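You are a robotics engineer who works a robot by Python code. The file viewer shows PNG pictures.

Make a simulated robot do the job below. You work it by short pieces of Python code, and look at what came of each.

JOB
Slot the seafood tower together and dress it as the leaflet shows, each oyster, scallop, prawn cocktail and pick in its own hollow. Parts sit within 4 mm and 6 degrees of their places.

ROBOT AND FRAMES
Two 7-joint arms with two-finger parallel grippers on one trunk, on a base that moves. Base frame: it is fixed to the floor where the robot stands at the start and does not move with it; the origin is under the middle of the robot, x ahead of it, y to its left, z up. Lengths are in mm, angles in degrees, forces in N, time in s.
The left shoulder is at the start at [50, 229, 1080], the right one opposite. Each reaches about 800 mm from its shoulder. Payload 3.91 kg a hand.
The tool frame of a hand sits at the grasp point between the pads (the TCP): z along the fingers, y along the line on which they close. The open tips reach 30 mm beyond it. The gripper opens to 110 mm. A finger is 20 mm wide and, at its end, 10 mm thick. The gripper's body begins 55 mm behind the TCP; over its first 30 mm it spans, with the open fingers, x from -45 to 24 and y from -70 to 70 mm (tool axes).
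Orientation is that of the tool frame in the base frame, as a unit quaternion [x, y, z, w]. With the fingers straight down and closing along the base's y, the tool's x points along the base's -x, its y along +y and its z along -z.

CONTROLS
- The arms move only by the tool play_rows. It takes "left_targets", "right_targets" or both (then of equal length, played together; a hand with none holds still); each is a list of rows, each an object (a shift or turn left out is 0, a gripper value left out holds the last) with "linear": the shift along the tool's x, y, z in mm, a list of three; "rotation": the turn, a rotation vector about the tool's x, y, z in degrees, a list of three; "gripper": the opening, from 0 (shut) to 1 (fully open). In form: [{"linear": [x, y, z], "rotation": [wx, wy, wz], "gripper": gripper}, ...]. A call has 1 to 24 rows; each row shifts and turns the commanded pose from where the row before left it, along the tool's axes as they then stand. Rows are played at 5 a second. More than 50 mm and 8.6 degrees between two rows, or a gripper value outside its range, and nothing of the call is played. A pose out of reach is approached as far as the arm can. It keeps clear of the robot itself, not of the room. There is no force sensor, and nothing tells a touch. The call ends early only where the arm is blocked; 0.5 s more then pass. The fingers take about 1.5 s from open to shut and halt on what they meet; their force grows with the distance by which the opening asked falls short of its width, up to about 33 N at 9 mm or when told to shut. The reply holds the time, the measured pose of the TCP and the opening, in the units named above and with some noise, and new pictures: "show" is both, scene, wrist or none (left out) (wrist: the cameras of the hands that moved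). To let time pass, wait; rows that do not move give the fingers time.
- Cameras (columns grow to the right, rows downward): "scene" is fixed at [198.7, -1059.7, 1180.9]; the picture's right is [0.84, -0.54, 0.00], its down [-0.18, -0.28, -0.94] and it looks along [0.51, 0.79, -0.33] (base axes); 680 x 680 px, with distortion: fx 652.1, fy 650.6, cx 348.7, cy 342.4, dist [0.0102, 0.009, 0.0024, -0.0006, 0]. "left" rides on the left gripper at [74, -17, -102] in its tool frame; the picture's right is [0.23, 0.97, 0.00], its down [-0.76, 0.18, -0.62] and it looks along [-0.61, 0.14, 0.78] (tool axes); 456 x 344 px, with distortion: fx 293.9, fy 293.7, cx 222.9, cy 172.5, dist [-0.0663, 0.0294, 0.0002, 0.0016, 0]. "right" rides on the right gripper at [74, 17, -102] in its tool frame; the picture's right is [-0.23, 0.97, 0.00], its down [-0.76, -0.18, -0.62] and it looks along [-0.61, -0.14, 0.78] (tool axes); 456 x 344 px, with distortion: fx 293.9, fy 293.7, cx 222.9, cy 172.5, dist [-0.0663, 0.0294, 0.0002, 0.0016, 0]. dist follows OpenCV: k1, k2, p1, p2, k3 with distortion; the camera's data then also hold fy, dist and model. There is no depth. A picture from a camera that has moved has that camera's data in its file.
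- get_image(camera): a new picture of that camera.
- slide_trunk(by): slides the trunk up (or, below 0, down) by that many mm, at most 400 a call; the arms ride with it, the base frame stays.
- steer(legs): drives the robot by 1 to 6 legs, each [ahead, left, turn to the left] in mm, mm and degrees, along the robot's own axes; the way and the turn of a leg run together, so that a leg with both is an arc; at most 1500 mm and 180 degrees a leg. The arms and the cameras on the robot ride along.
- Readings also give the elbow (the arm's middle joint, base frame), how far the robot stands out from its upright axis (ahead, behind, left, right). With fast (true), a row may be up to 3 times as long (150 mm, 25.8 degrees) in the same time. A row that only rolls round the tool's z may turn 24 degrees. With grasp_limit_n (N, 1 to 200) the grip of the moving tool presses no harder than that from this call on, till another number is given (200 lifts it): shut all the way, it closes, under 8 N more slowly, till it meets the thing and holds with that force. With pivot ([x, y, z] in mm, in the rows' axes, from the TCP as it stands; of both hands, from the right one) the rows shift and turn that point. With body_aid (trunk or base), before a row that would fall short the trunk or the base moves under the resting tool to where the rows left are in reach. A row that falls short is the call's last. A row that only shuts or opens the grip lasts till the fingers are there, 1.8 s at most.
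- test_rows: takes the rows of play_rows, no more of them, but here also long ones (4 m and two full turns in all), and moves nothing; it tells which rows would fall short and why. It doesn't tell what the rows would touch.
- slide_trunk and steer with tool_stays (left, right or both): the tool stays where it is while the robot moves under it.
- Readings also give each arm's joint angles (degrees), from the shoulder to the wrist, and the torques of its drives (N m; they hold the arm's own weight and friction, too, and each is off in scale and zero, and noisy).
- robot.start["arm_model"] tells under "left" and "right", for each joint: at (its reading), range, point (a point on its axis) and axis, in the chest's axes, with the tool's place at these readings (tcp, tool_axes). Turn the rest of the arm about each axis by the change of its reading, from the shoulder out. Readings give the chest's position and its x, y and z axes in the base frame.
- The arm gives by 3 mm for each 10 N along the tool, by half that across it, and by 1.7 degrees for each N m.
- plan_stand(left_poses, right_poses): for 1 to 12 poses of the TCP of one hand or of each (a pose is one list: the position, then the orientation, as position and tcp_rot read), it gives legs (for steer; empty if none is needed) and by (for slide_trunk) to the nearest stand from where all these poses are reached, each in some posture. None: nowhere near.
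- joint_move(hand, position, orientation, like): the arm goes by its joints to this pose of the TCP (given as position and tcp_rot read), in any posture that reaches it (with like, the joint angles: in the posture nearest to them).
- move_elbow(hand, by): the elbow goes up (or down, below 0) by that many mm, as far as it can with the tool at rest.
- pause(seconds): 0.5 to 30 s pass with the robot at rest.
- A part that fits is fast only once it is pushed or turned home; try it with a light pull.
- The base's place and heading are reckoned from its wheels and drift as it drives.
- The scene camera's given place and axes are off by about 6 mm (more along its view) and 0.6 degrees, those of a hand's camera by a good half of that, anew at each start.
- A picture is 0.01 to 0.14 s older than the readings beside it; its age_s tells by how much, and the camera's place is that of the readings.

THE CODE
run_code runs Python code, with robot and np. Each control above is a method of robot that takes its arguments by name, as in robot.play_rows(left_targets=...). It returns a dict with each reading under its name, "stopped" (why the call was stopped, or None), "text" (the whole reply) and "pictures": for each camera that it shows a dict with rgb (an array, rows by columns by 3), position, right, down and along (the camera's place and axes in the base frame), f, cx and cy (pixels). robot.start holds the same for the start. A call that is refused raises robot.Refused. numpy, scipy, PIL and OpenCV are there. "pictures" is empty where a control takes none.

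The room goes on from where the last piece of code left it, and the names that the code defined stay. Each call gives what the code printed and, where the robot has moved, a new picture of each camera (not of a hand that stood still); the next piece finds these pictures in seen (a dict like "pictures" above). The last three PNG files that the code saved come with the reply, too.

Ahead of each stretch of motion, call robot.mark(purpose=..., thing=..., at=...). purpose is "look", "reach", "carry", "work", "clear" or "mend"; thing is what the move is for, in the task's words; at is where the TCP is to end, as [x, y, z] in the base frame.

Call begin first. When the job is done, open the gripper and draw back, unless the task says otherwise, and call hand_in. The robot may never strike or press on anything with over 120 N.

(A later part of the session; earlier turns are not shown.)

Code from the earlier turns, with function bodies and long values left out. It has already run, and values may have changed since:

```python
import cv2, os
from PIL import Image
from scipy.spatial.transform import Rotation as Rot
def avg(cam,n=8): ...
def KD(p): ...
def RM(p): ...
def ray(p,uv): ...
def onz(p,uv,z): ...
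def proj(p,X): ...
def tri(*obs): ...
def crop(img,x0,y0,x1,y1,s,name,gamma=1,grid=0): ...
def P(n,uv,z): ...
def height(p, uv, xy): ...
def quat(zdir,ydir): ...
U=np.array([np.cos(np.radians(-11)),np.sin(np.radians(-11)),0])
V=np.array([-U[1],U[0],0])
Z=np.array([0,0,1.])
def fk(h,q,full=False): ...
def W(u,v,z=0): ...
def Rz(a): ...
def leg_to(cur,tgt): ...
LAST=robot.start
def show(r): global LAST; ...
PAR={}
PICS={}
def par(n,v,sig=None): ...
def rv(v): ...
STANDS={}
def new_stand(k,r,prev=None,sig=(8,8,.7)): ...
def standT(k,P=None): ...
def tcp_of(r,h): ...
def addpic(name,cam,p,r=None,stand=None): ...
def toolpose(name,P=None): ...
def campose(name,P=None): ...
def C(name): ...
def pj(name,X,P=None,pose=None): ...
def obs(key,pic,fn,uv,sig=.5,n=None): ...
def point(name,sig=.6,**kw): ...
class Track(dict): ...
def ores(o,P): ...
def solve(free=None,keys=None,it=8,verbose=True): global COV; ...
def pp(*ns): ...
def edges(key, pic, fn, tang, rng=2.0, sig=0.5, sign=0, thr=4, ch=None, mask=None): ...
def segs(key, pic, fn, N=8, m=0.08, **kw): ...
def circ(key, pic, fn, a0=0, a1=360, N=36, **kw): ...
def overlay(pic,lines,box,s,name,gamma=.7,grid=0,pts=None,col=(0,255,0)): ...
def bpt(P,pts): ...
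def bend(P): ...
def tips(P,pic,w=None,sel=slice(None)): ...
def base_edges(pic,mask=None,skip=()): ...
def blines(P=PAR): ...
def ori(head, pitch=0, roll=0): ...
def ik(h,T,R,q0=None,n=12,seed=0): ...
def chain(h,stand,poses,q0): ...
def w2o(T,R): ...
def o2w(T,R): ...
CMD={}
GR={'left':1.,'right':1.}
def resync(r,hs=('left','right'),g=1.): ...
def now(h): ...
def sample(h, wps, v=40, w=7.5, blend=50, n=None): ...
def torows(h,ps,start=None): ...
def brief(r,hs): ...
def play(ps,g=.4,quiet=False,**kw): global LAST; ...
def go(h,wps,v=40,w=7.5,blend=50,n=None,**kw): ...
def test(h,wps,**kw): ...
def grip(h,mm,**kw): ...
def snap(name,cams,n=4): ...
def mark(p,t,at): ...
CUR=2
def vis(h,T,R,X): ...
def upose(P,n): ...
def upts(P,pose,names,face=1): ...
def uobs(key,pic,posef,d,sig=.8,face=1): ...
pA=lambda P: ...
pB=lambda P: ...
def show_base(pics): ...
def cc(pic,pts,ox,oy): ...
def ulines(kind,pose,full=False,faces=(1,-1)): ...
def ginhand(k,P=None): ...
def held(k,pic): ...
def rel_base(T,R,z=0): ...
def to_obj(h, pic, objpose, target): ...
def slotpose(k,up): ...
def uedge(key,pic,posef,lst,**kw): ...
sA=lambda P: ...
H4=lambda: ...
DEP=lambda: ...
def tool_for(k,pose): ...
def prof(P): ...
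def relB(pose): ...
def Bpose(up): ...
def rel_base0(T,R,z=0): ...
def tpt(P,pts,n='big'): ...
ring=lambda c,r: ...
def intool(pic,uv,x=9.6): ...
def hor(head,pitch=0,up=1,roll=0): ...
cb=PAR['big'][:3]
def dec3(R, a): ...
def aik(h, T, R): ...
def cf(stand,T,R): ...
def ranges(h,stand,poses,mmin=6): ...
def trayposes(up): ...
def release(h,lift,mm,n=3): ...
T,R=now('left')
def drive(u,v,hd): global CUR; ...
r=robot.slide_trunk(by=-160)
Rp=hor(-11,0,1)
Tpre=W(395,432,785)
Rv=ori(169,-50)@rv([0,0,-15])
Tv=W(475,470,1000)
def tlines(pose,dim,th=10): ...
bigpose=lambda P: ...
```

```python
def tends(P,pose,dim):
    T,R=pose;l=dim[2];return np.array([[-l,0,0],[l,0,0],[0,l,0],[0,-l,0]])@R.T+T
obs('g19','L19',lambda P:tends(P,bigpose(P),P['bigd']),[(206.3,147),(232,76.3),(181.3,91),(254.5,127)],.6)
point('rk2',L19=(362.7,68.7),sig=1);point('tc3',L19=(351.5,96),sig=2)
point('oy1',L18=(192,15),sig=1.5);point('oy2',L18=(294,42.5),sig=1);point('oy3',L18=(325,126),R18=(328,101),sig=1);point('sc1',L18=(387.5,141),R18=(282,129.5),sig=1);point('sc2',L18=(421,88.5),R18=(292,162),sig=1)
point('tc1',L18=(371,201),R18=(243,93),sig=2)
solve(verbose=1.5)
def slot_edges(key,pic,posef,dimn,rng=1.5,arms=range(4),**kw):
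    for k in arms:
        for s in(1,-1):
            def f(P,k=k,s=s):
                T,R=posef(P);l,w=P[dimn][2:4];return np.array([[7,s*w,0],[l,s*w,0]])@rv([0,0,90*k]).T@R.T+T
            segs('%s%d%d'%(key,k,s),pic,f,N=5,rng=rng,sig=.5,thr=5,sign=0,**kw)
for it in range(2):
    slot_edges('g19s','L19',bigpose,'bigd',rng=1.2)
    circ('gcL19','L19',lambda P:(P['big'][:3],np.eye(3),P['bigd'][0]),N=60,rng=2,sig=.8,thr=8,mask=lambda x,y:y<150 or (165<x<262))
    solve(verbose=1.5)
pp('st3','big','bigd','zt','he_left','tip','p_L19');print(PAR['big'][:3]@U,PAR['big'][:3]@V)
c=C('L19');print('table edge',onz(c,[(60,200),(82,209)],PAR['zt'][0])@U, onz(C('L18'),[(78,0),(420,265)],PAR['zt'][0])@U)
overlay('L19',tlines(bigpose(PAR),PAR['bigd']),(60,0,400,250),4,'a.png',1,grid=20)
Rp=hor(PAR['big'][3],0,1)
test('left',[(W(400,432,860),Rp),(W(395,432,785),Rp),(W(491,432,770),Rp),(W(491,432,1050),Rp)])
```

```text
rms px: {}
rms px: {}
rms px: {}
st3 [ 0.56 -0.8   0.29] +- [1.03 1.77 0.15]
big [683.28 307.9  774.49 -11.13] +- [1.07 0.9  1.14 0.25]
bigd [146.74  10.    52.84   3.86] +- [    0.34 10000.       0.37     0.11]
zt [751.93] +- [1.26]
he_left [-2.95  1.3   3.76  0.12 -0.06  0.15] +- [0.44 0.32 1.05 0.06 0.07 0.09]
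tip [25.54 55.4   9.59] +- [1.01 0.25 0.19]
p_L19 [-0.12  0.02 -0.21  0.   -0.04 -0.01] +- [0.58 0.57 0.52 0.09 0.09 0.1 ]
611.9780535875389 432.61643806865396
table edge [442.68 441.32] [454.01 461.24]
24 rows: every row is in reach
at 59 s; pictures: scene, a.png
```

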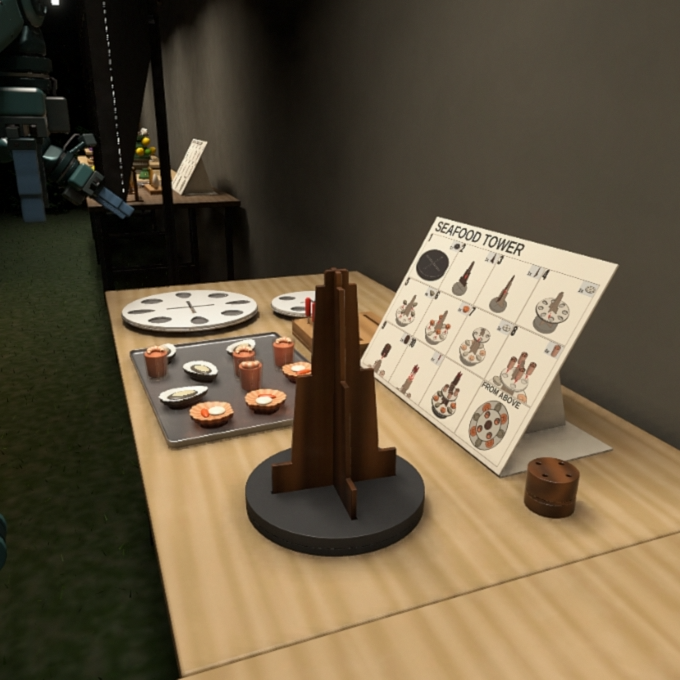

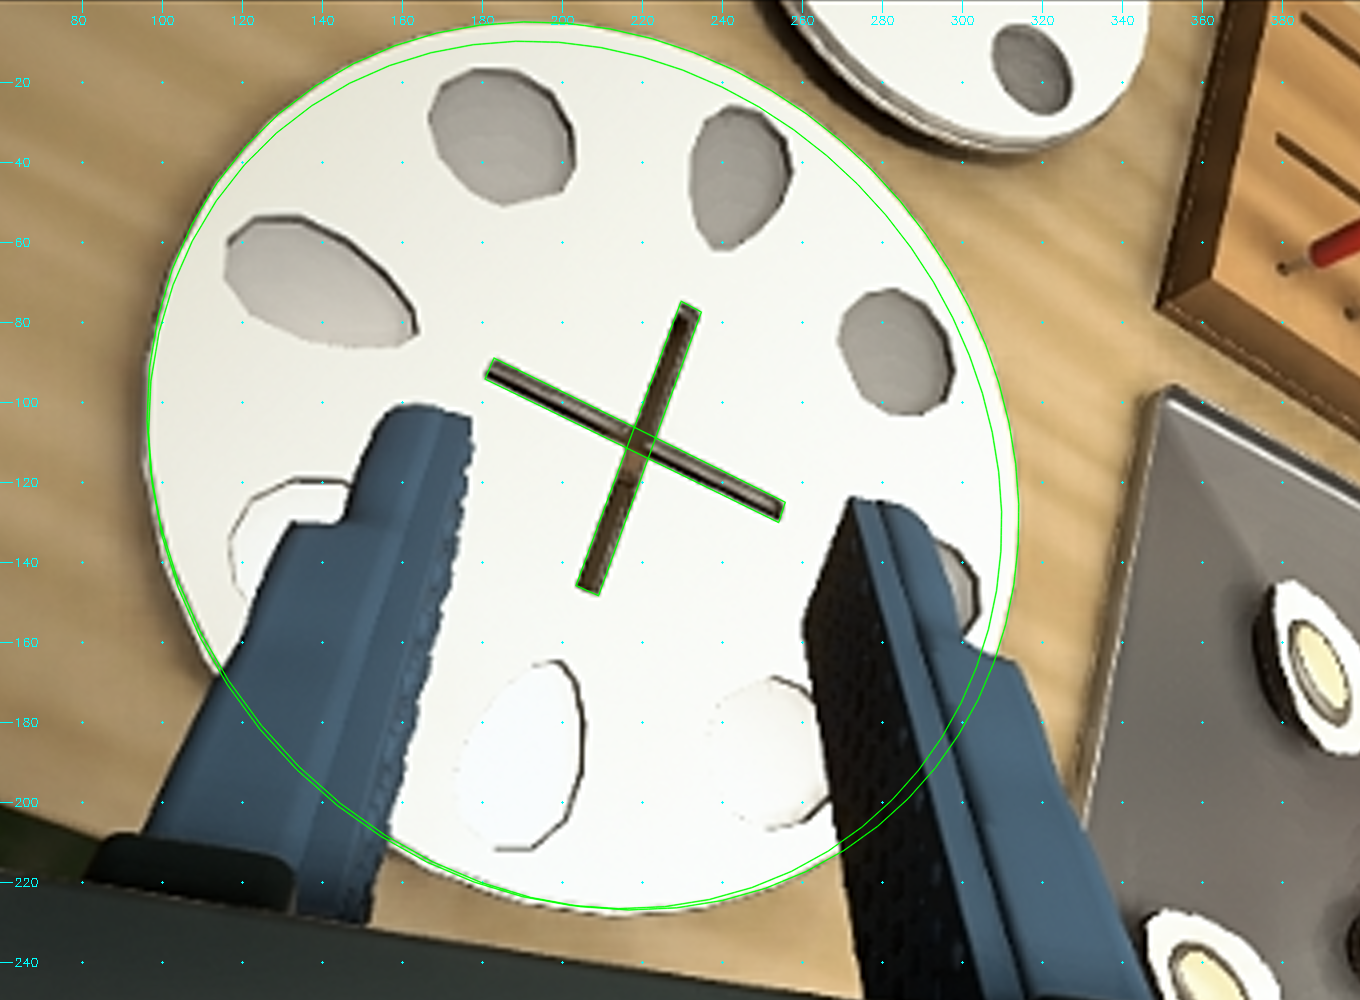

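```python
cb=PAR['big'][:3].copy();ax=Rp[:,2]
Tpre=np.r_[cb[:2],774]-ax*(146.7+62)
go('left',[(Tpre+[0,0,90],Rp,.25),(Tpre,Rp,.22)],v=[40,25])
snap('20',['left','scene'])
zt=PAR['zt'][0]
overlay('L20',tlines(bigpose(PAR),PAR['bigd'])+[[W(441,200,zt),W(441,600,zt)]],(130,0,330,260),4.5,'a.png',.6,grid=10)
crop(PICS['L20'],130,0,330,260,4.5,'b.png',.45)
```

```text
t 63.2 stopped None
left world [477.21 346.81 774.7 ] meas-cmd [-1.3  -1.38  0.7 ] [0.09 0.28 0.  ] w 24.5 
  q [60.9, 70.4, -134.3, 104.7, -69.2, -80.3, 61.4] elbow [259.9, 518.5, 1043.4] 
  tq [6.8, 4.69, 2.06, 0.93, -0.32, -0.45, -0.2] chest [13.6, 40.0, 1112.2]
L20 cam-tcp [0.35 0.35 0.97] [-0.12  0.08  0.07]
at 63 s; pictures: scene, left, a.png, b.png
```

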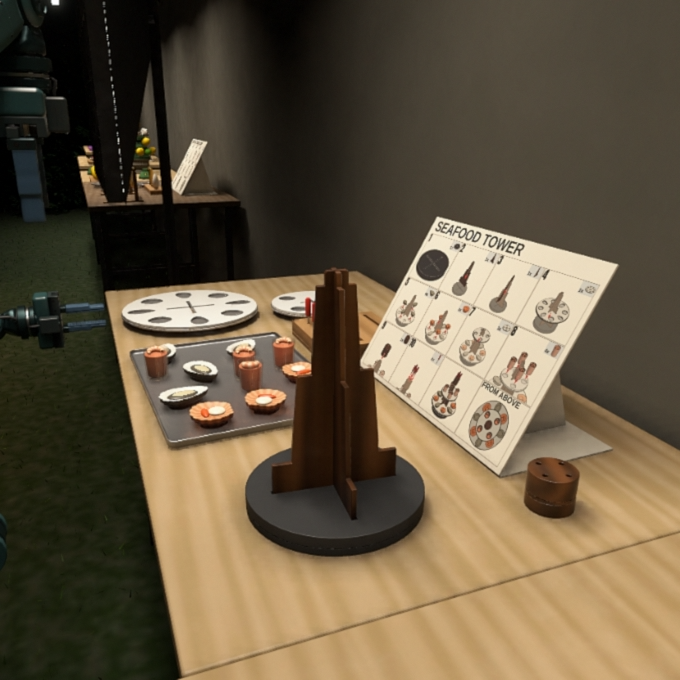

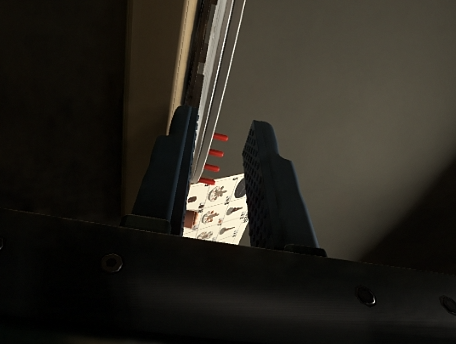

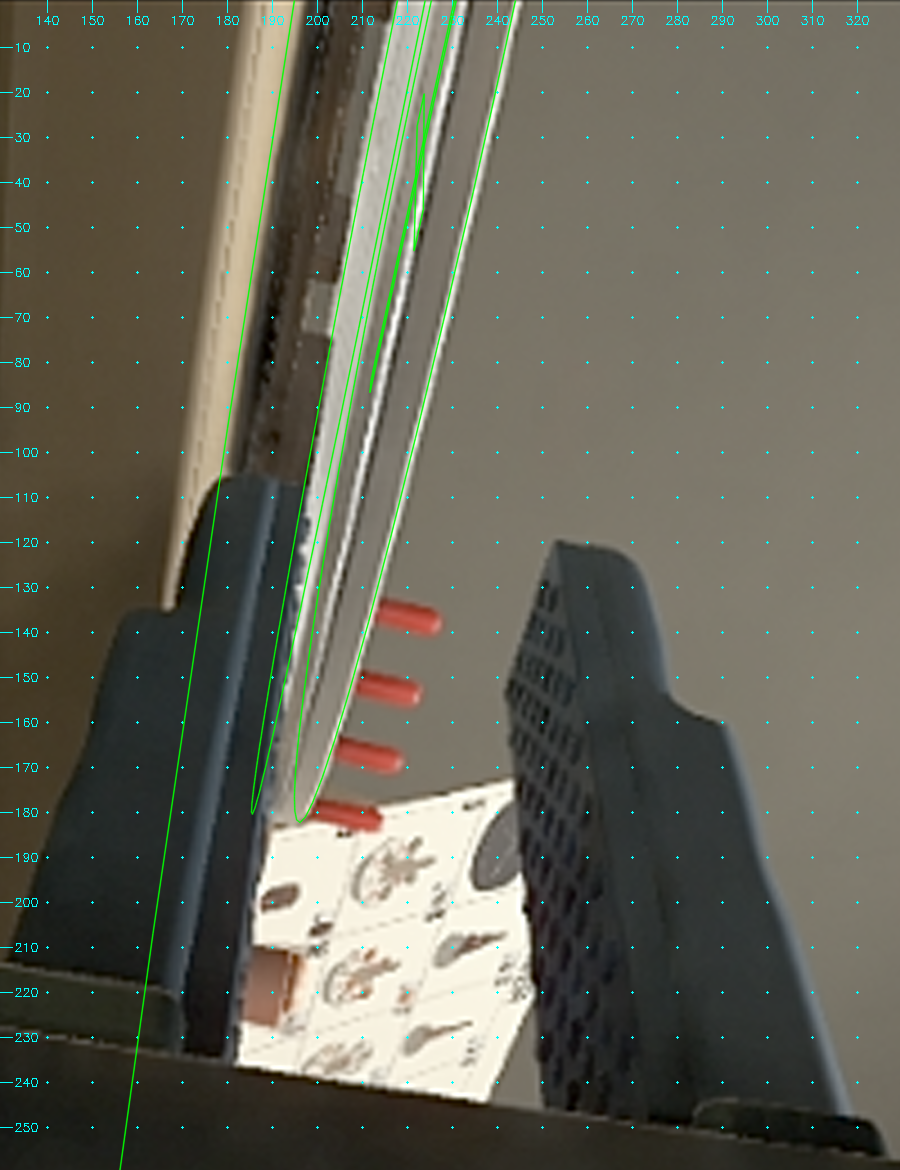

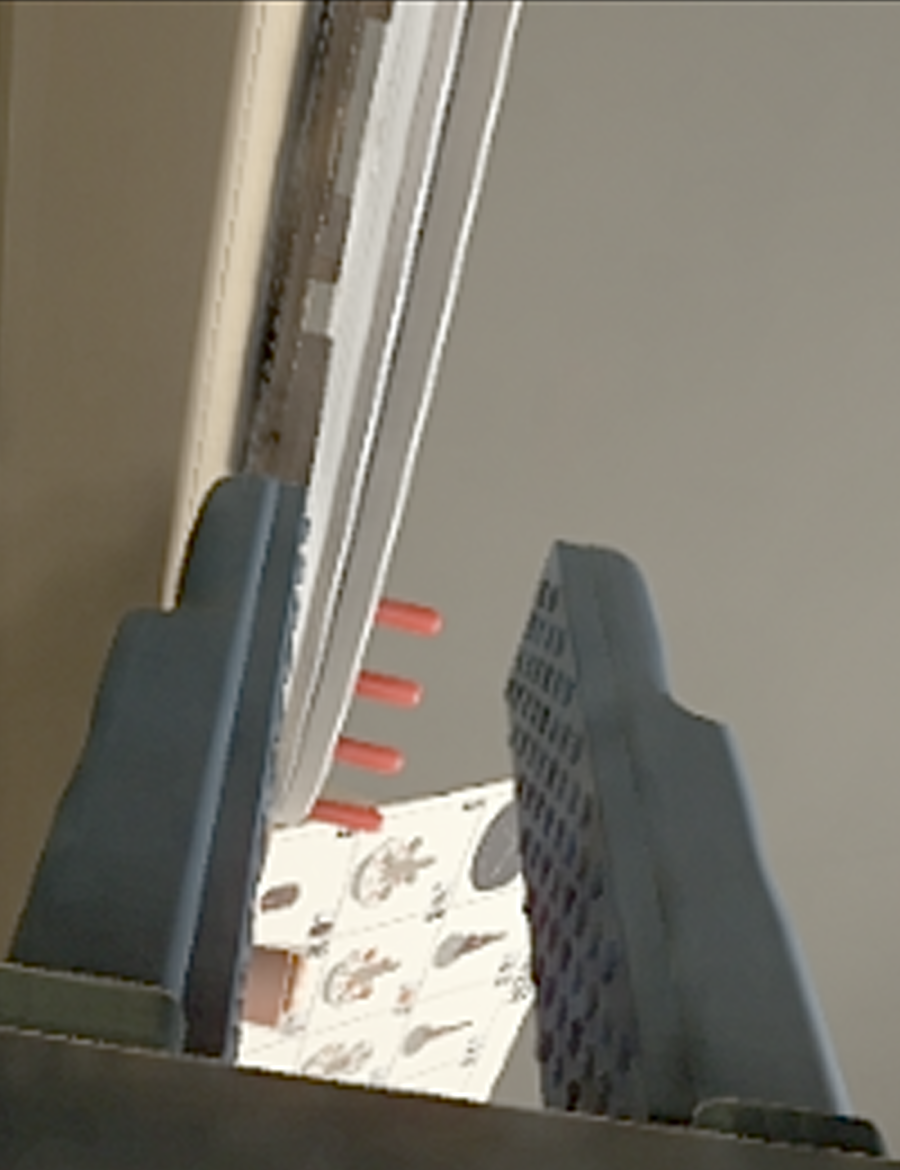

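```python
def rect(pic,O,ex,ey,xr,yr,s,name=None,gamma=.6,grid=10):
    xs=np.arange(xr[0],xr[1],1/s);ys=np.arange(yr[1],yr[0],-1/s);X,Y=np.meshgrid(xs,ys)
    Pn=np.array(O)+X[...,None]*np.array(ex)+Y[...,None]*np.array(ey);uv=pj(pic,Pn.reshape(-1,3)).reshape(X.shape+(2,)).astype(np.float32)
    a=(255*(np.clip(PICS[pic]['rgb'],0,255)/255)**gamma).astype(np.float32);o=np.clip(cv2.remap(a,uv[...,0],uv[...,1],cv2.INTER_CUBIC),0,255).astype(np.uint8).copy()
    if grid:
        for x in range(int(np.ceil(xr[0]/grid))*grid,int(xr[1]),grid):
            i=int((x-xr[0])*s);cv2.putText(o,str(x),(i-10,12),0,.35,(0,255,255),1)
            for y in range(int(np.ceil(yr[0]/grid))*grid,int(yr[1]),grid): cv2.circle(o,(i,int((yr[1]-y)*s)),1,(0,255,255),-1)
        for y in range(int(np.ceil(yr[0]/grid))*grid,int(yr[1]),grid): cv2.putText(o,str(y),(2,int((yr[1]-y)*s)+4),0,.35,(0,255,255),1)
    if name: Image.fromarray(o).save(name)
    return o
side=np.cross(ax,Z)
print('cam',C('L20')['position'])
o1=rect('L20',np.r_[cb[:2],0]-ax*146.7,side,Z,(-60,60),(725,790),11,gamma=.45,grid=5)
o2=rect('L20',np.r_[cb[:2],0]-ax*171,side,Z,(-60,60),(725,770),11,gamma=.45,grid=5)
Image.fromarray(np.vstack([o1,o2])).save('a.png')
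crop(PICS['S20'],0,280,150,360,8,'b.png',.5)
```

```text
cam [394.92 435.53 759.64]
at 63 s; pictures: a.png, b.png
```

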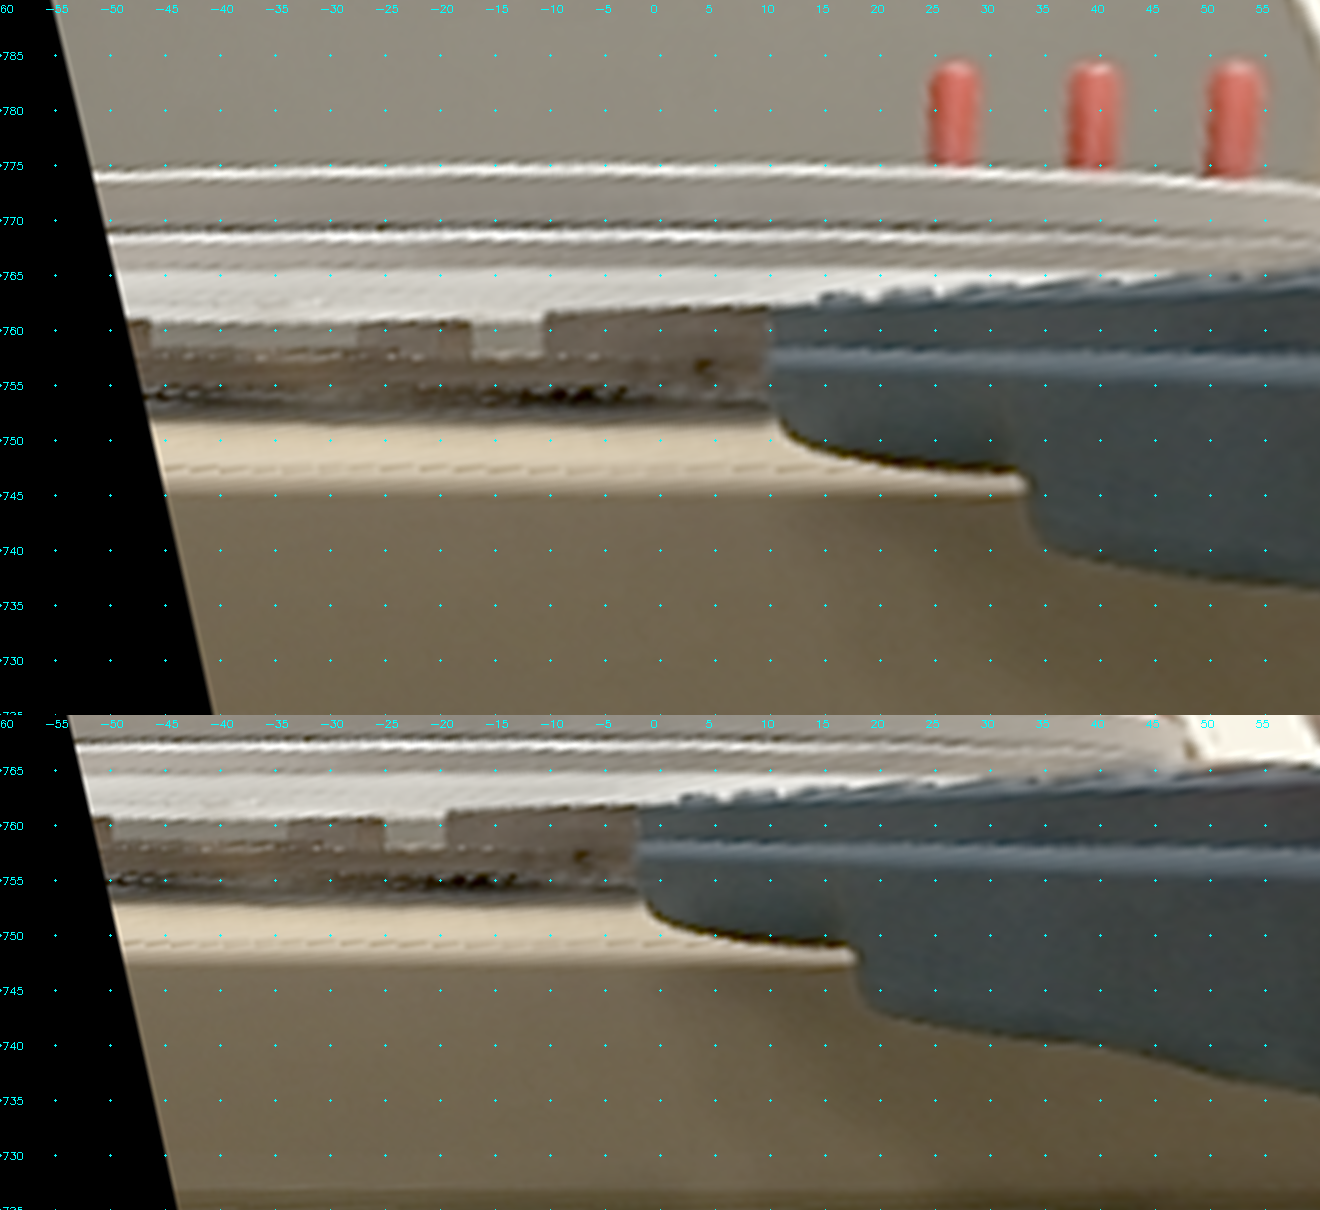

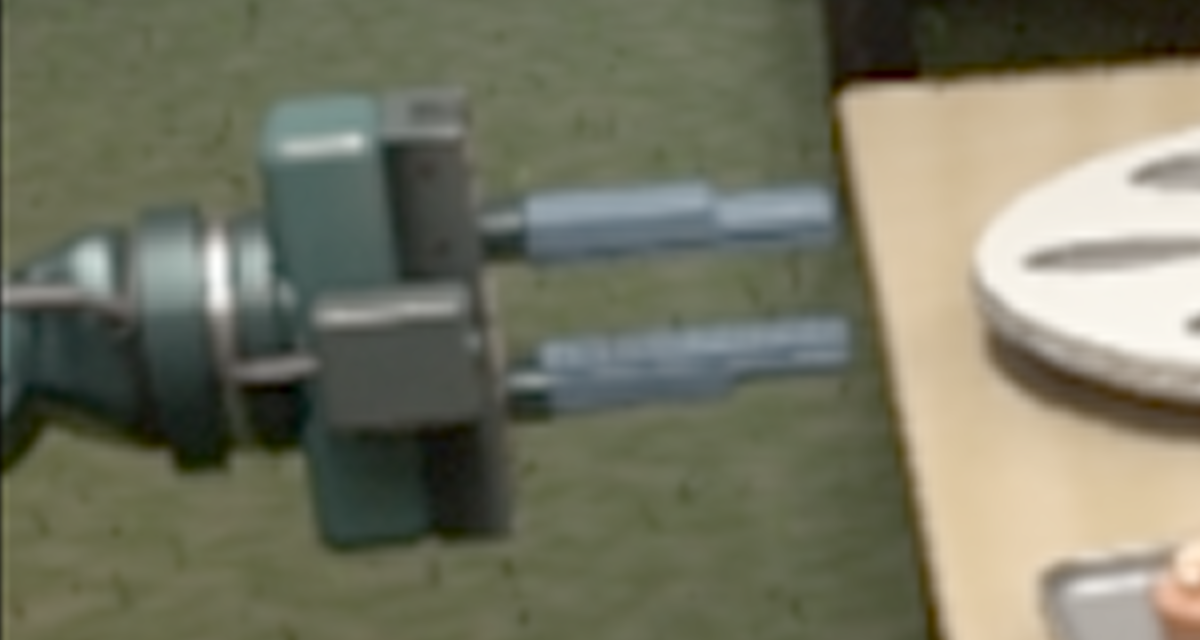

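```python
ZT=750.3;TIP=25.5
def pinch(cen,R_,axv,d,pitch,hc,op,zt_=None):
    # TCP pose: lower finger's tip d inside rim, its step corner hc above table
    hd=np.degrees(np.arctan2(axv[1],axv[0]));R=hor(hd,pitch,1)
    tip=R@[0,-op/2,TIP];cor=R@[0,-op/2-14.5,-3]
    T=np.r_[cen[:2],0]-axv*(R_-d)-np.r_[tip[:2],0];T[2]=(zt_ or ZT)+hc-cor[2];return T,R,op/110
T,R=now('left');Tf,Rf=toolpose('L20');dT=T-Tf;print(dT)
p=pinch(cb,146.7,ax,-5,9,1.8,18)
go('left',[(p[0]+dT,p[1],p[2])],v=20,w=4,g=0)
snap('21',['left'])
print(toolpose('L21')[0]-p[0])
o1=rect('L21',np.r_[cb[:2],0]-ax*146.7,side,Z,(-50,50),(735,795),12,gamma=.45,grid=5)
o2=rect('L21',np.r_[cb[:2],0]-ax*146.7-side*9.6,ax,Z,(-60,40),(735,795),12,gamma=.45,grid=5)
Image.fromarray(np.vstack([o1,o2])).save('a.png')
```

```text
[ 0.27  0.75 -0.59]
t 64.8 stopped None
left world [509.53 343.07 774.5 ] meas-cmd [-1.84  0.55  0.25] [ 0.01 -0.12  0.02] w 17.7 
  q [61.1, 74.1, -125.1, 106.3, -63.3, -63.5, 57.0] elbow [249.8, 523.5, 1056.4] 
  tq [7.04, 4.2, 2.62, 0.97, -0.35, -0.47, -0.27] chest [13.6, 38.9, 1113.9]
L21 cam-tcp [1.07 1.19 0.46] [-0.08  0.06  0.13]
[-1.16  1.75  0.21]
at 65 s; pictures: scene, left, a.png
```

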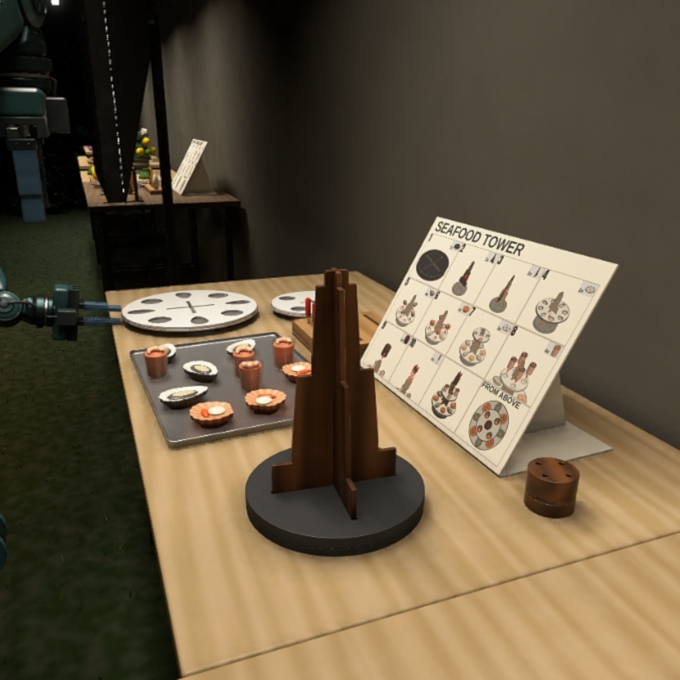

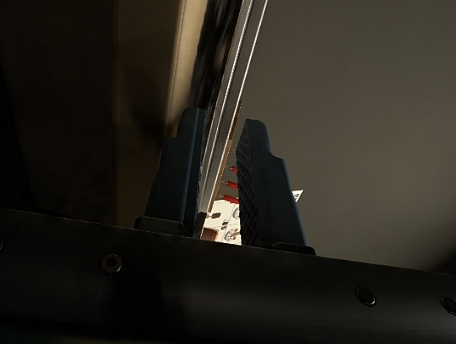

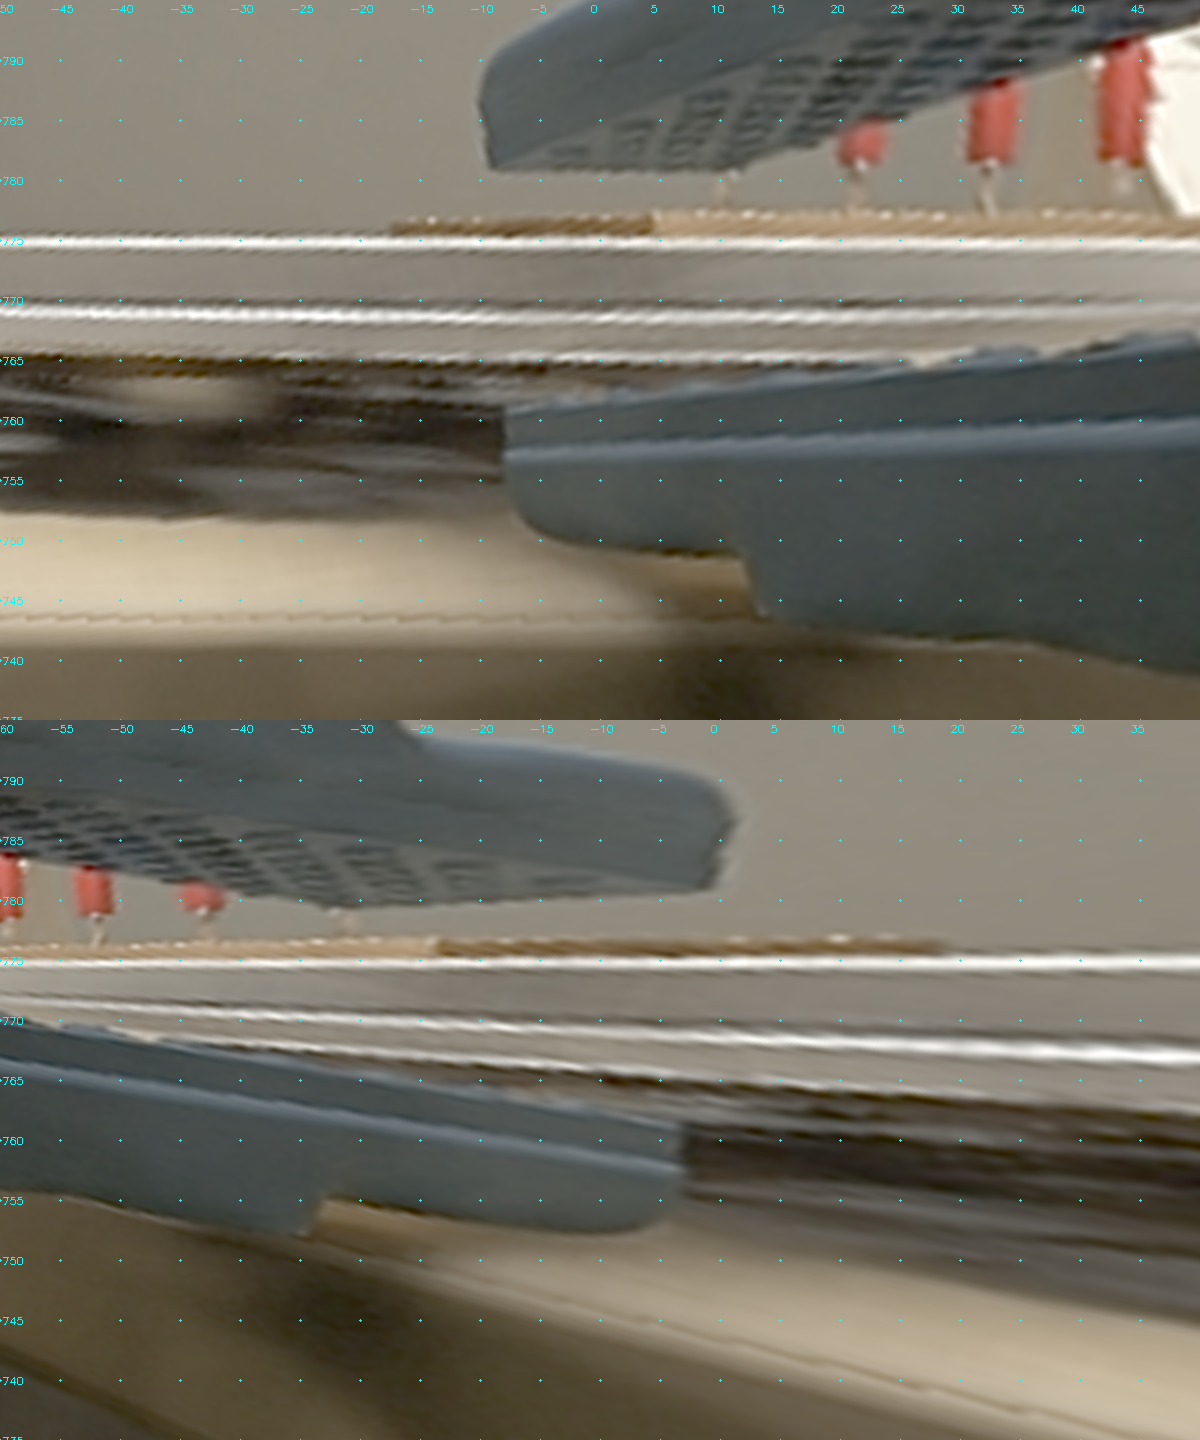

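```python
ZT=749.6
T,R=now('left');Tf,Rf=toolpose('L21');dT=T-Tf;print(dT)
wps=[]
for d,pt,hc in((8,8,2),(20,3.5,.8),(30,.5,.4),(44,0,.3)):
    p=pinch(cb,146.7,ax,d,pt,hc,18);wps.append((p[0]+dT,p[1],p[2]))
go('left',wps,v=8,w=3,blend=3,g=0)
snap('22',['left','scene'])
print(toolpose('L22')[0]-p[0])
o2=rect('L22',np.r_[cb[:2],0]-ax*146.7-side*9.6,ax,Z,(-30,70),(735,795),12,gamma=.45,grid=5)
o1=overlay('S22',tlines(bigpose(PAR),PAR['bigd']),(70,280,270,345),6,None,.6)
Image.fromarray(np.vstack([o1,o2])).save('a.png')
```

```text
[ 1.42 -1.   -0.8 ]
t 66.8 stopped None
left world [554.99 332.7  772.8 ] meas-cmd [-3.93  1.07  0.2 ] [0.02 0.23 0.05] w 17.1 
  q [58.3, 65.4, -121.5, 94.5, -65.6, -69.0, 63.0] elbow [276.2, 498.8, 1028.6] 
  tq [9.29, 4.08, 3.84, -0.15, -0.1, 0.07, -0.16] chest [14.4, 39.0, 1114.0]
L22 cam-tcp [0.26 0.42 0.03] [-0.01 -0.01 -0.07]
[-2.47  0.17 -0.39]
at 67 s; pictures: scene, left, a.png
```

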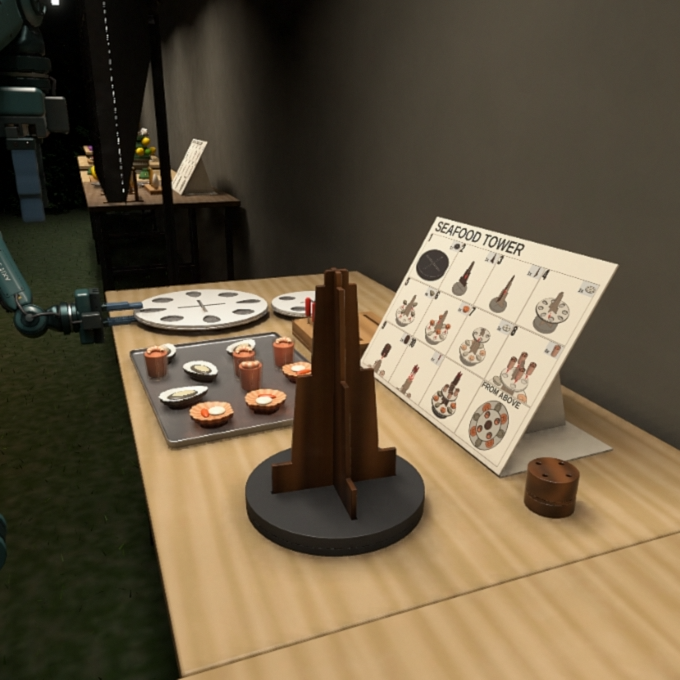

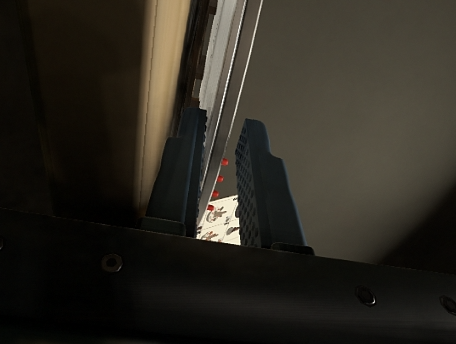

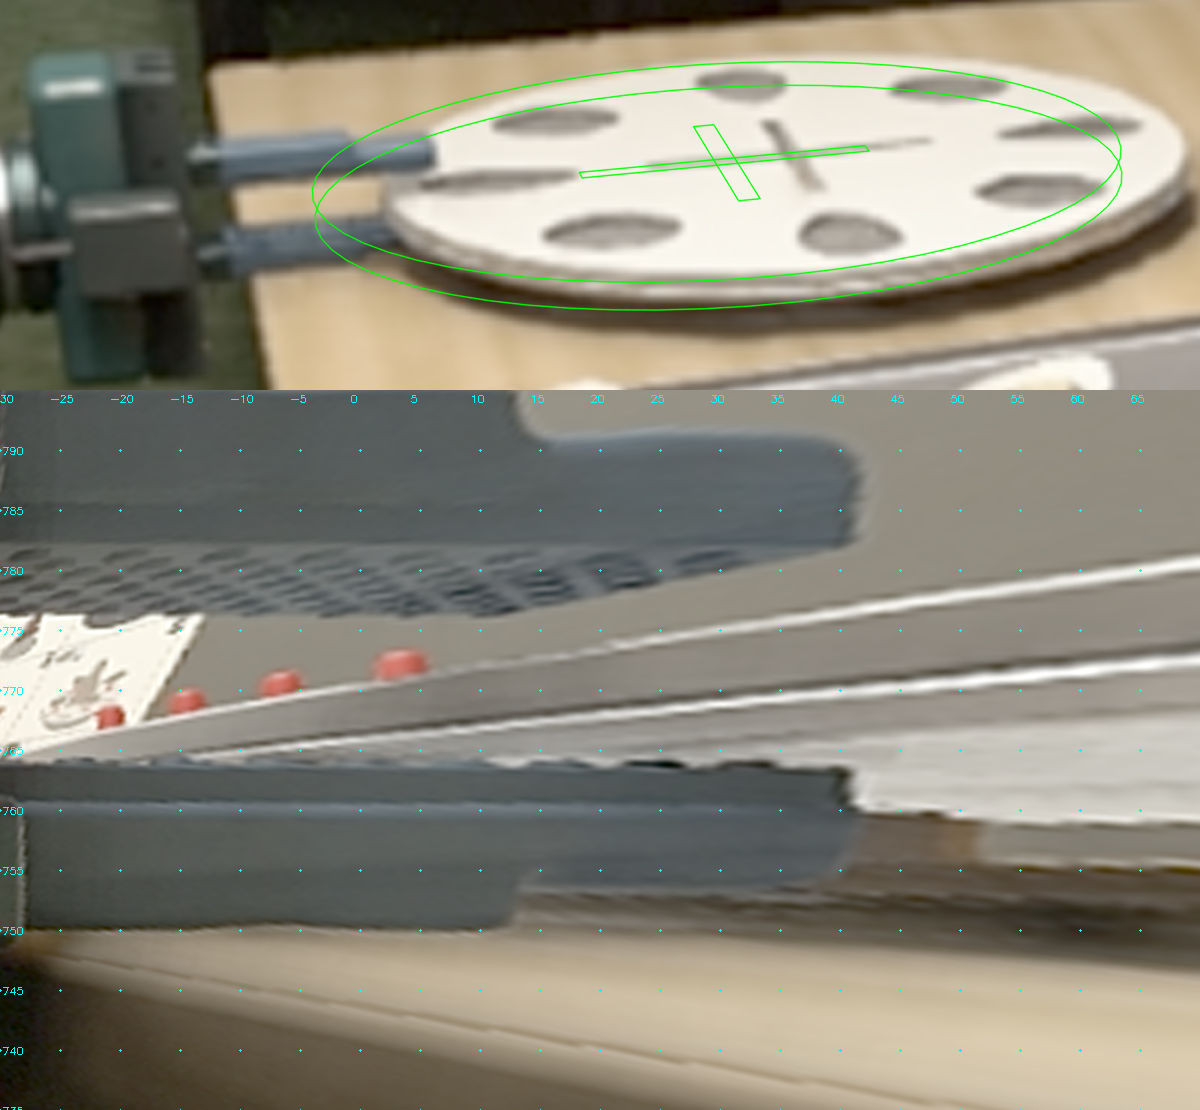

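```python
par('big2',PAR['big']+np.r_[ax*25,0],[20,20,.5,5]);big2=lambda P:(P['big2'][:3],rv([0,0,P['big2'][3]]))
obs('g22','S22',lambda P:tends(P,big2(P),P['bigd']),[(177.3,307.2),(225,302.8),(198,299.7),(206,311.2)],.6)
solve(free=['big2'],verbose=False)
for it in range(2):
    circ('gcS22','S22',lambda P:(P['big2'][:3],np.eye(3),P['bigd'][0]),N=60,rng=1.5,sig=.8,thr=4,mask=lambda x,y:x>146)
    solve(free=['big2'],verbose=False)
pp('big2');print((PAR['big2']-PAR['big'])[:3]@U,(PAR['big2']-PAR['big'])[:3]@V)
T,R=toolpose('L22');print('depth',146.7-(PAR['big2'][:3]-T-R[:,2]*TIP)@ax)
par('small',[935,200,775,-11],[40,40,2,20]);par('smalld',[97,10,29,3.86])
smallpose=lambda P:(P['small'][:3],rv([0,0,P['small'][3]]))
par('smh',[66,20]) # hollow radius position, hollow radius
def holes(P,pose): T,R=pose;a=np.radians([45,135,225,315]);return np.c_[np.cos(a),np.sin(a),0*a]*P['smh'][0]@R.T+T
obs('smS','S13',lambda P:holes(P,smallpose(P))[:3],[(324,294.2),(286.7,297.7),(299,308.2)],.7)
obs('smS2','S13',lambda P:tends(P,smallpose(P),P['smalld'])[:2],[(299.5,302),(323.5,299.8)],.7)
obs('smL4','L4',lambda P:holes(P,smallpose(P))[3:],[(360.3,41.8)],.7)
obs('smL4b','L4',lambda P:tends(P,smallpose(P),P['smalld'])[[3,1]],[(359,8),(383.5,11.5)],.7)
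obs('smL19','L19',lambda P:holes(P,smallpose(P))[2:3],[(317.3,16.7)],.7)
solve(free=['small','smalld','smh'],verbose=False)
for it in range(2):
    for pic,m in(('L4',None),('L19',None),('S13',lambda x,y:x<303 or x>346 or (y<293 and x<326))):
        circ('smc'+pic,pic,lambda P:(P['small'][:3],np.eye(3),P['smalld'][0]),N=60,rng=3 if it==0 else 1.5,sig=.8,thr=6,mask=m)
    for pic,i in(('L4',3),('L19',2)): circ('smh'+pic,pic,lambda P,i=i:(holes(P,smallpose(P))[i],np.eye(3),P['smh'][1]),N=20,rng=2.5,sig=.8,thr=6)
    solve(free=['small','smalld','smh'],verbose=False)
pp('small','smalld','smh');print(PAR['small'][:3]@U,PAR['small'][:3]@V,'gap',np.linalg.norm((PAR['small']-PAR['big2'])[:2])-146.7-PAR['smalld'][0])
L=tlines(big2(PAR),PAR['bigd'])+tlines(smallpose(PAR),PAR['smalld'])+[ring(c,PAR['smh'][1]) for c in holes(PAR,smallpose(PAR))]
o1=overlay('S22',L,(120,280,320,340),6,None,.6);o2=overlay('L4',L,(280,0,456,75),6.82,None,.8)[:,:1200]
Image.fromarray(np.vstack([o1,o2])).save('a.png')
rect('L22',np.r_[PAR['big2'][:2],0]-ax*146.7,side,Z,(-60,60),(735,790),11,'b.png',gamma=.4,grid=5)
```

```text
big2 [707.63 303.23 774.57 -11.43] +- [0.86 1.75 0.48 0.99]
24.794150040293648 0.06751766272453555
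depth 16.754507471444896
small [940.12 206.29 774.14 -11.44] +- [0.24 0.25 0.28 0.28]
smalld [94.71 10.   29.51  3.86] +- [    0.21 10000.       0.7  10000.  ]
smh [66.82 19.89] +- [0.32 0.21]
883.4823265413836 381.88092648337965 gap 10.475433173205033
at 67 s; pictures: a.png, b.png
```

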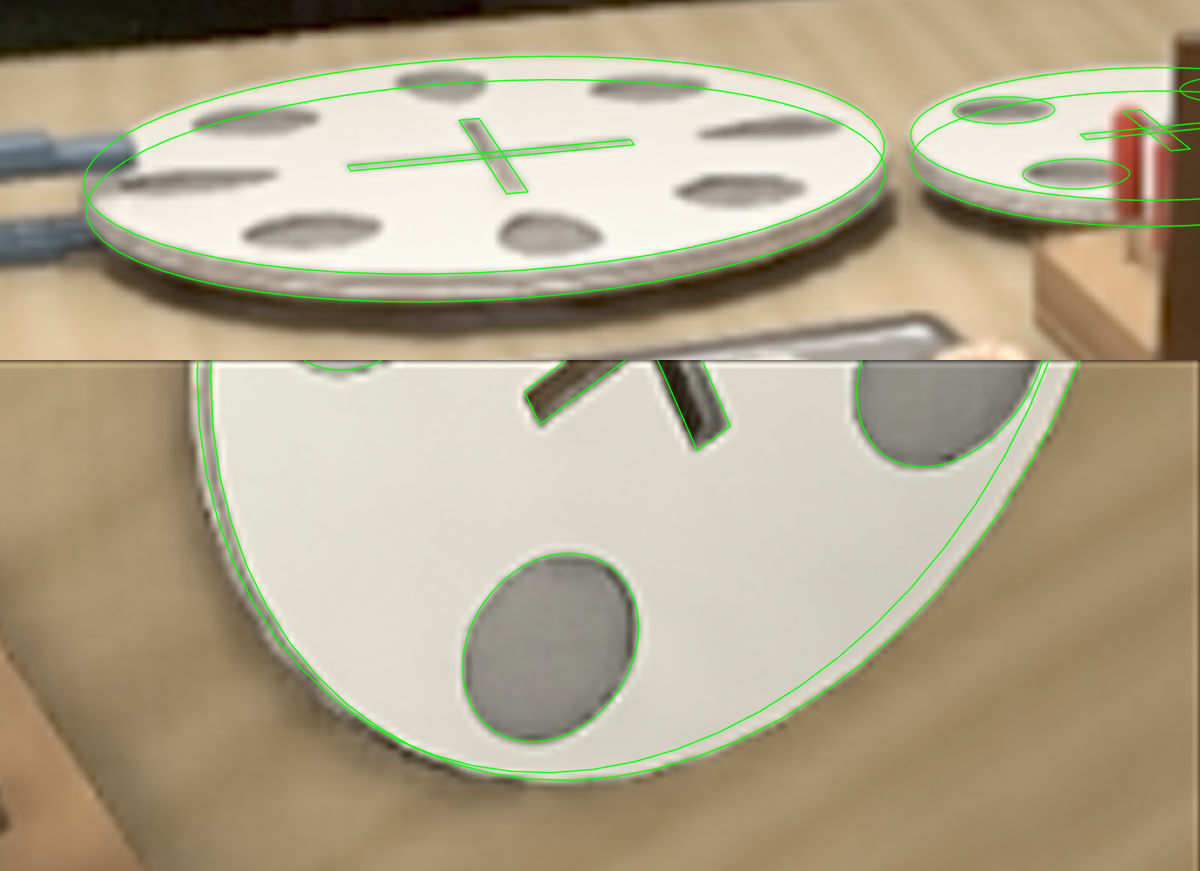

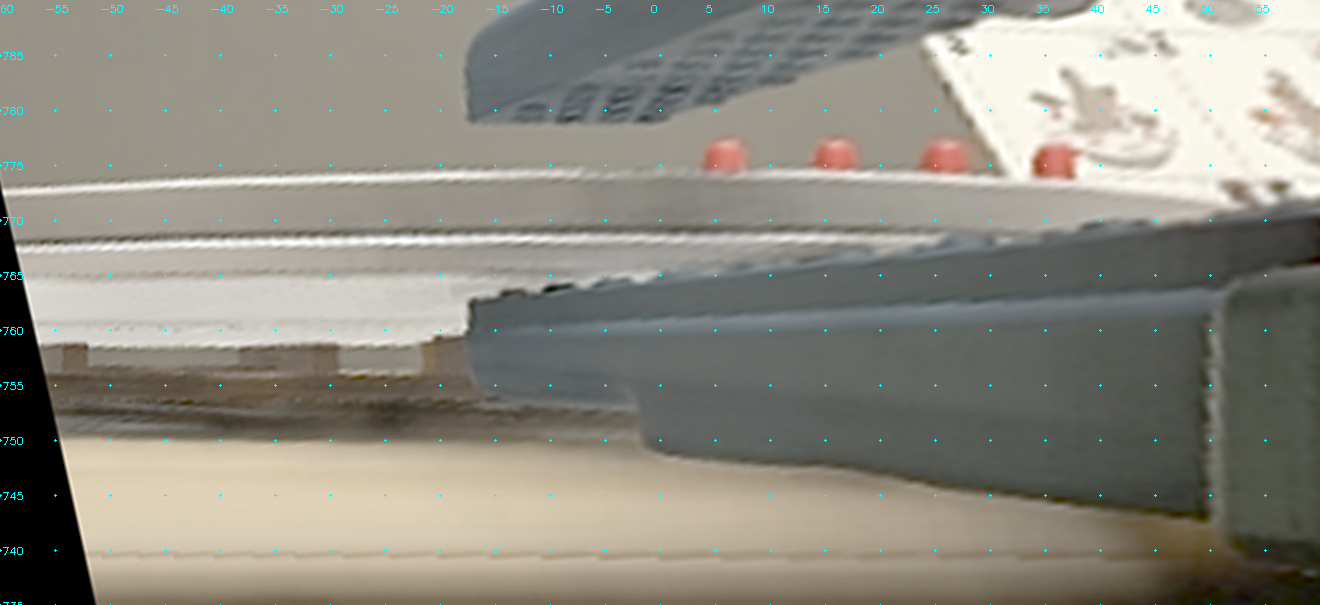

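```python
T,R=now('left')
mark('mend','large tray',T-ax*72)
play({'left':[(CMD['left'][0]+[0,0,-1]-w2o(ax*3,np.eye(3))[0]+w2o(ax*0,np.eye(3))[0],CMD['left'][1],.09)]},g=0,quiet=True)
r=grip('left',0,g=0)
T,R=now('left')
go('left',[(T-ax*69+[0,0,.5],R)],v=16,g=0)
snap('23',['left','scene'])
par('big3',PAR['big2']-np.r_[ax*69,0],[20,20,1.5,5]);big3=lambda P:(P['big3'][:3],rv([0,0,P['big3'][3]]))
o1=overlay('S23',tlines(big3(PAR),PAR['bigd']),(50,280,290,350),5,None,.6)
o2=rect('L23',np.r_[PAR['big3'][:2],0]-ax*146.7,side,Z,(-60,60),(735,790),10,gamma=.4,grid=5)
Image.fromarray(np.vstack([o1,o2])).save('a.png')
```

```text
t 68.9 stopped None
left world [552.78 333.98 772.4 ] meas-cmd [-3.19  1.77  0.8 ] [0.05 0.46 0.05] w 9.9 
  q [58.0, 65.7, -121.4, 94.7, -65.6, -69.0, 62.9] elbow [278.2, 499.3, 1031.9] 
  tq [9.72, 5.42, 4.94, 0.4, -0.61, -1.31, -0.08] chest [14.1, 38.6, 1114.1]
t 70.5 stopped None
left world [486.32 345.45 774.2 ] meas-cmd [-1.95 -0.09  2.1 ] [0.05 0.46 0.05] w 9.9 
  q [50.6, 72.4, -120.1, 103.5, -71.4, -74.8, 60.5] elbow [244.7, 521.3, 1034.1] 
  tq [8.13, 6.1, 4.73, 1.26, -1.06, -1.72, -0.05] chest [14.1, 38.6, 1114.3]
L23 cam-tcp [ 1.3  -0.15  0.2 ] [ 0.17 -0.05 -0.09]
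at 70 s; pictures: scene, left, a.png
```

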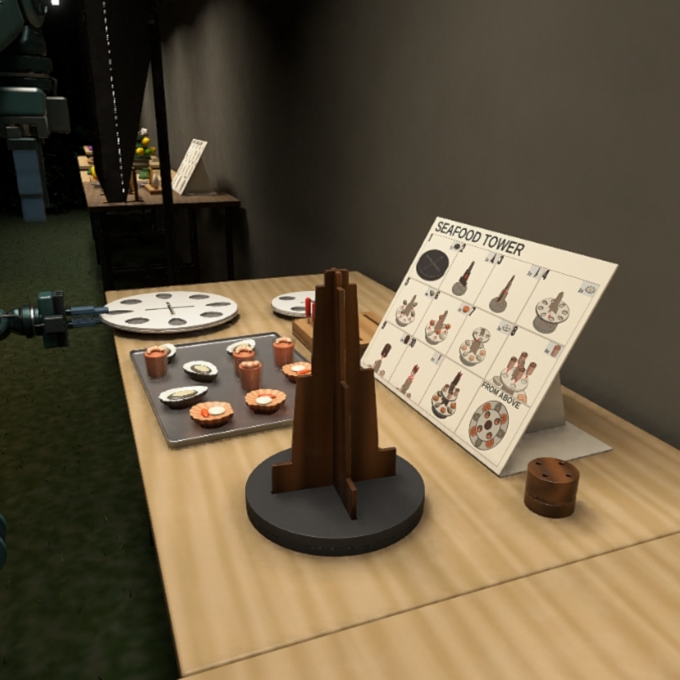

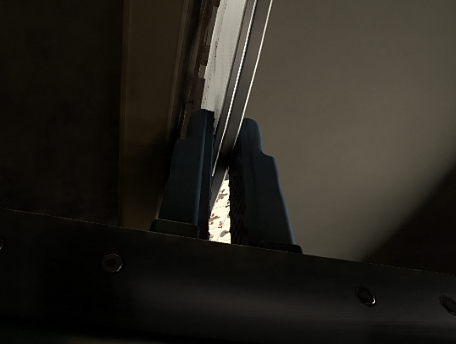

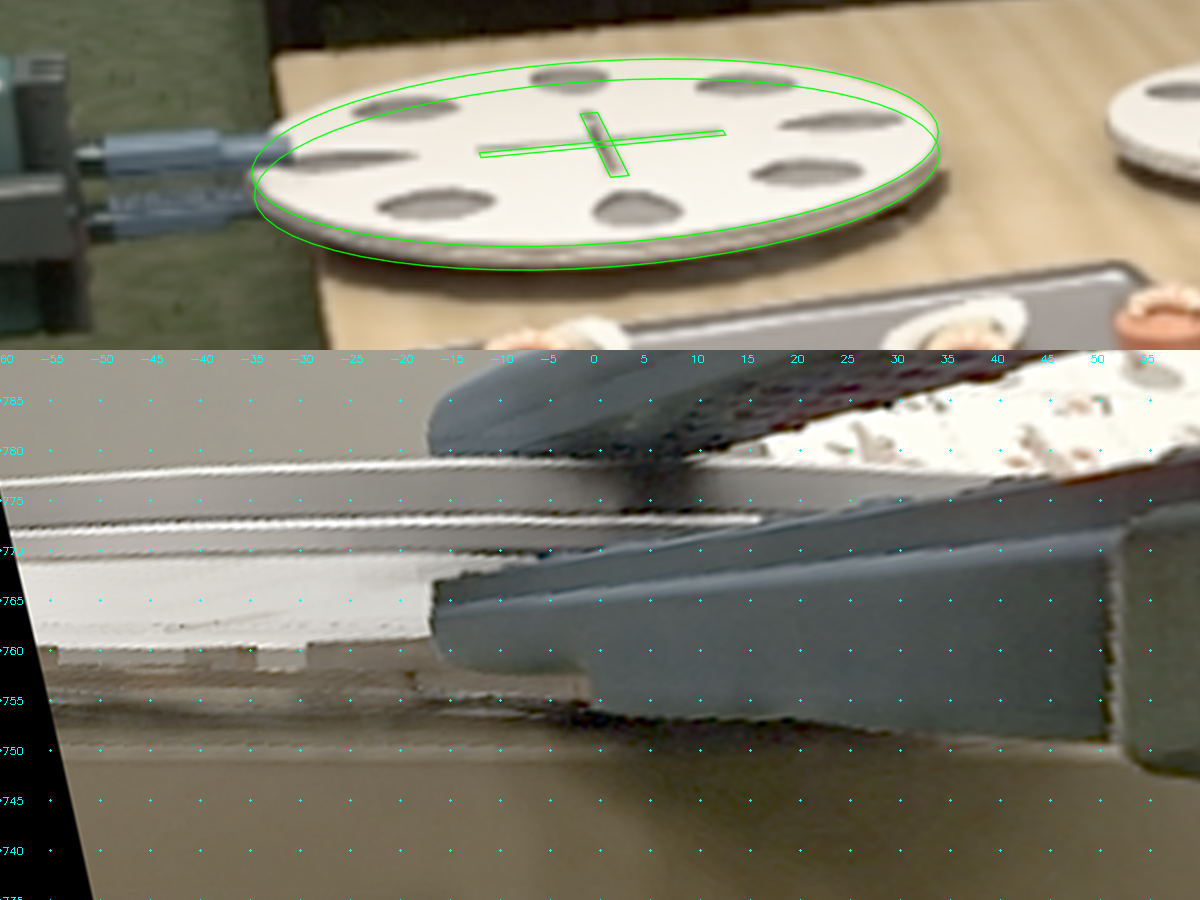

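```python
T,R=now('left')
play({'left':[(CMD['left'][0]+[0,0,-2],CMD['left'][1],0),(CMD['left'][0]+[0,0,-3],CMD['left'][1],.1),(CMD['left'][0]+[0,0,-3],CMD['left'][1],18/110),(CMD['left'][0]+[0,0,-3],CMD['left'][1],18/110)]},g=0)
snap('24',['left','scene'])
o1=overlay('S24',tlines(big3(PAR),PAR['bigd']),(50,280,290,350),5,None,.6)
o2=rect('L24',np.r_[PAR['big3'][:2],0]-ax*146.7-side*9.6,ax,Z,(-40,60),(735,795),12,gamma=.4,grid=5)
Image.fromarray(np.vstack([o1,o2])).save('a.png')
```

```text
t 72.1 stopped None
left world [484.72 345.85 770.4 ] meas-cmd [-3.55  0.31  1.3 ] [ 0.21 -0.25  0.05] w 17.7 
  q [49.9, 71.4, -120.1, 102.4, -71.6, -75.9, 60.6] elbow [246.5, 522.0, 1029.8] 
  tq [5.36, 5.78, 2.7, 0.6, -0.38, -0.56, -0.14] chest [13.8, 38.4, 1114.3]
L24 cam-tcp [0.7  1.73 2.97] [ 0.1  -0.   -0.19]
at 72 s; pictures: scene, left, a.png
```

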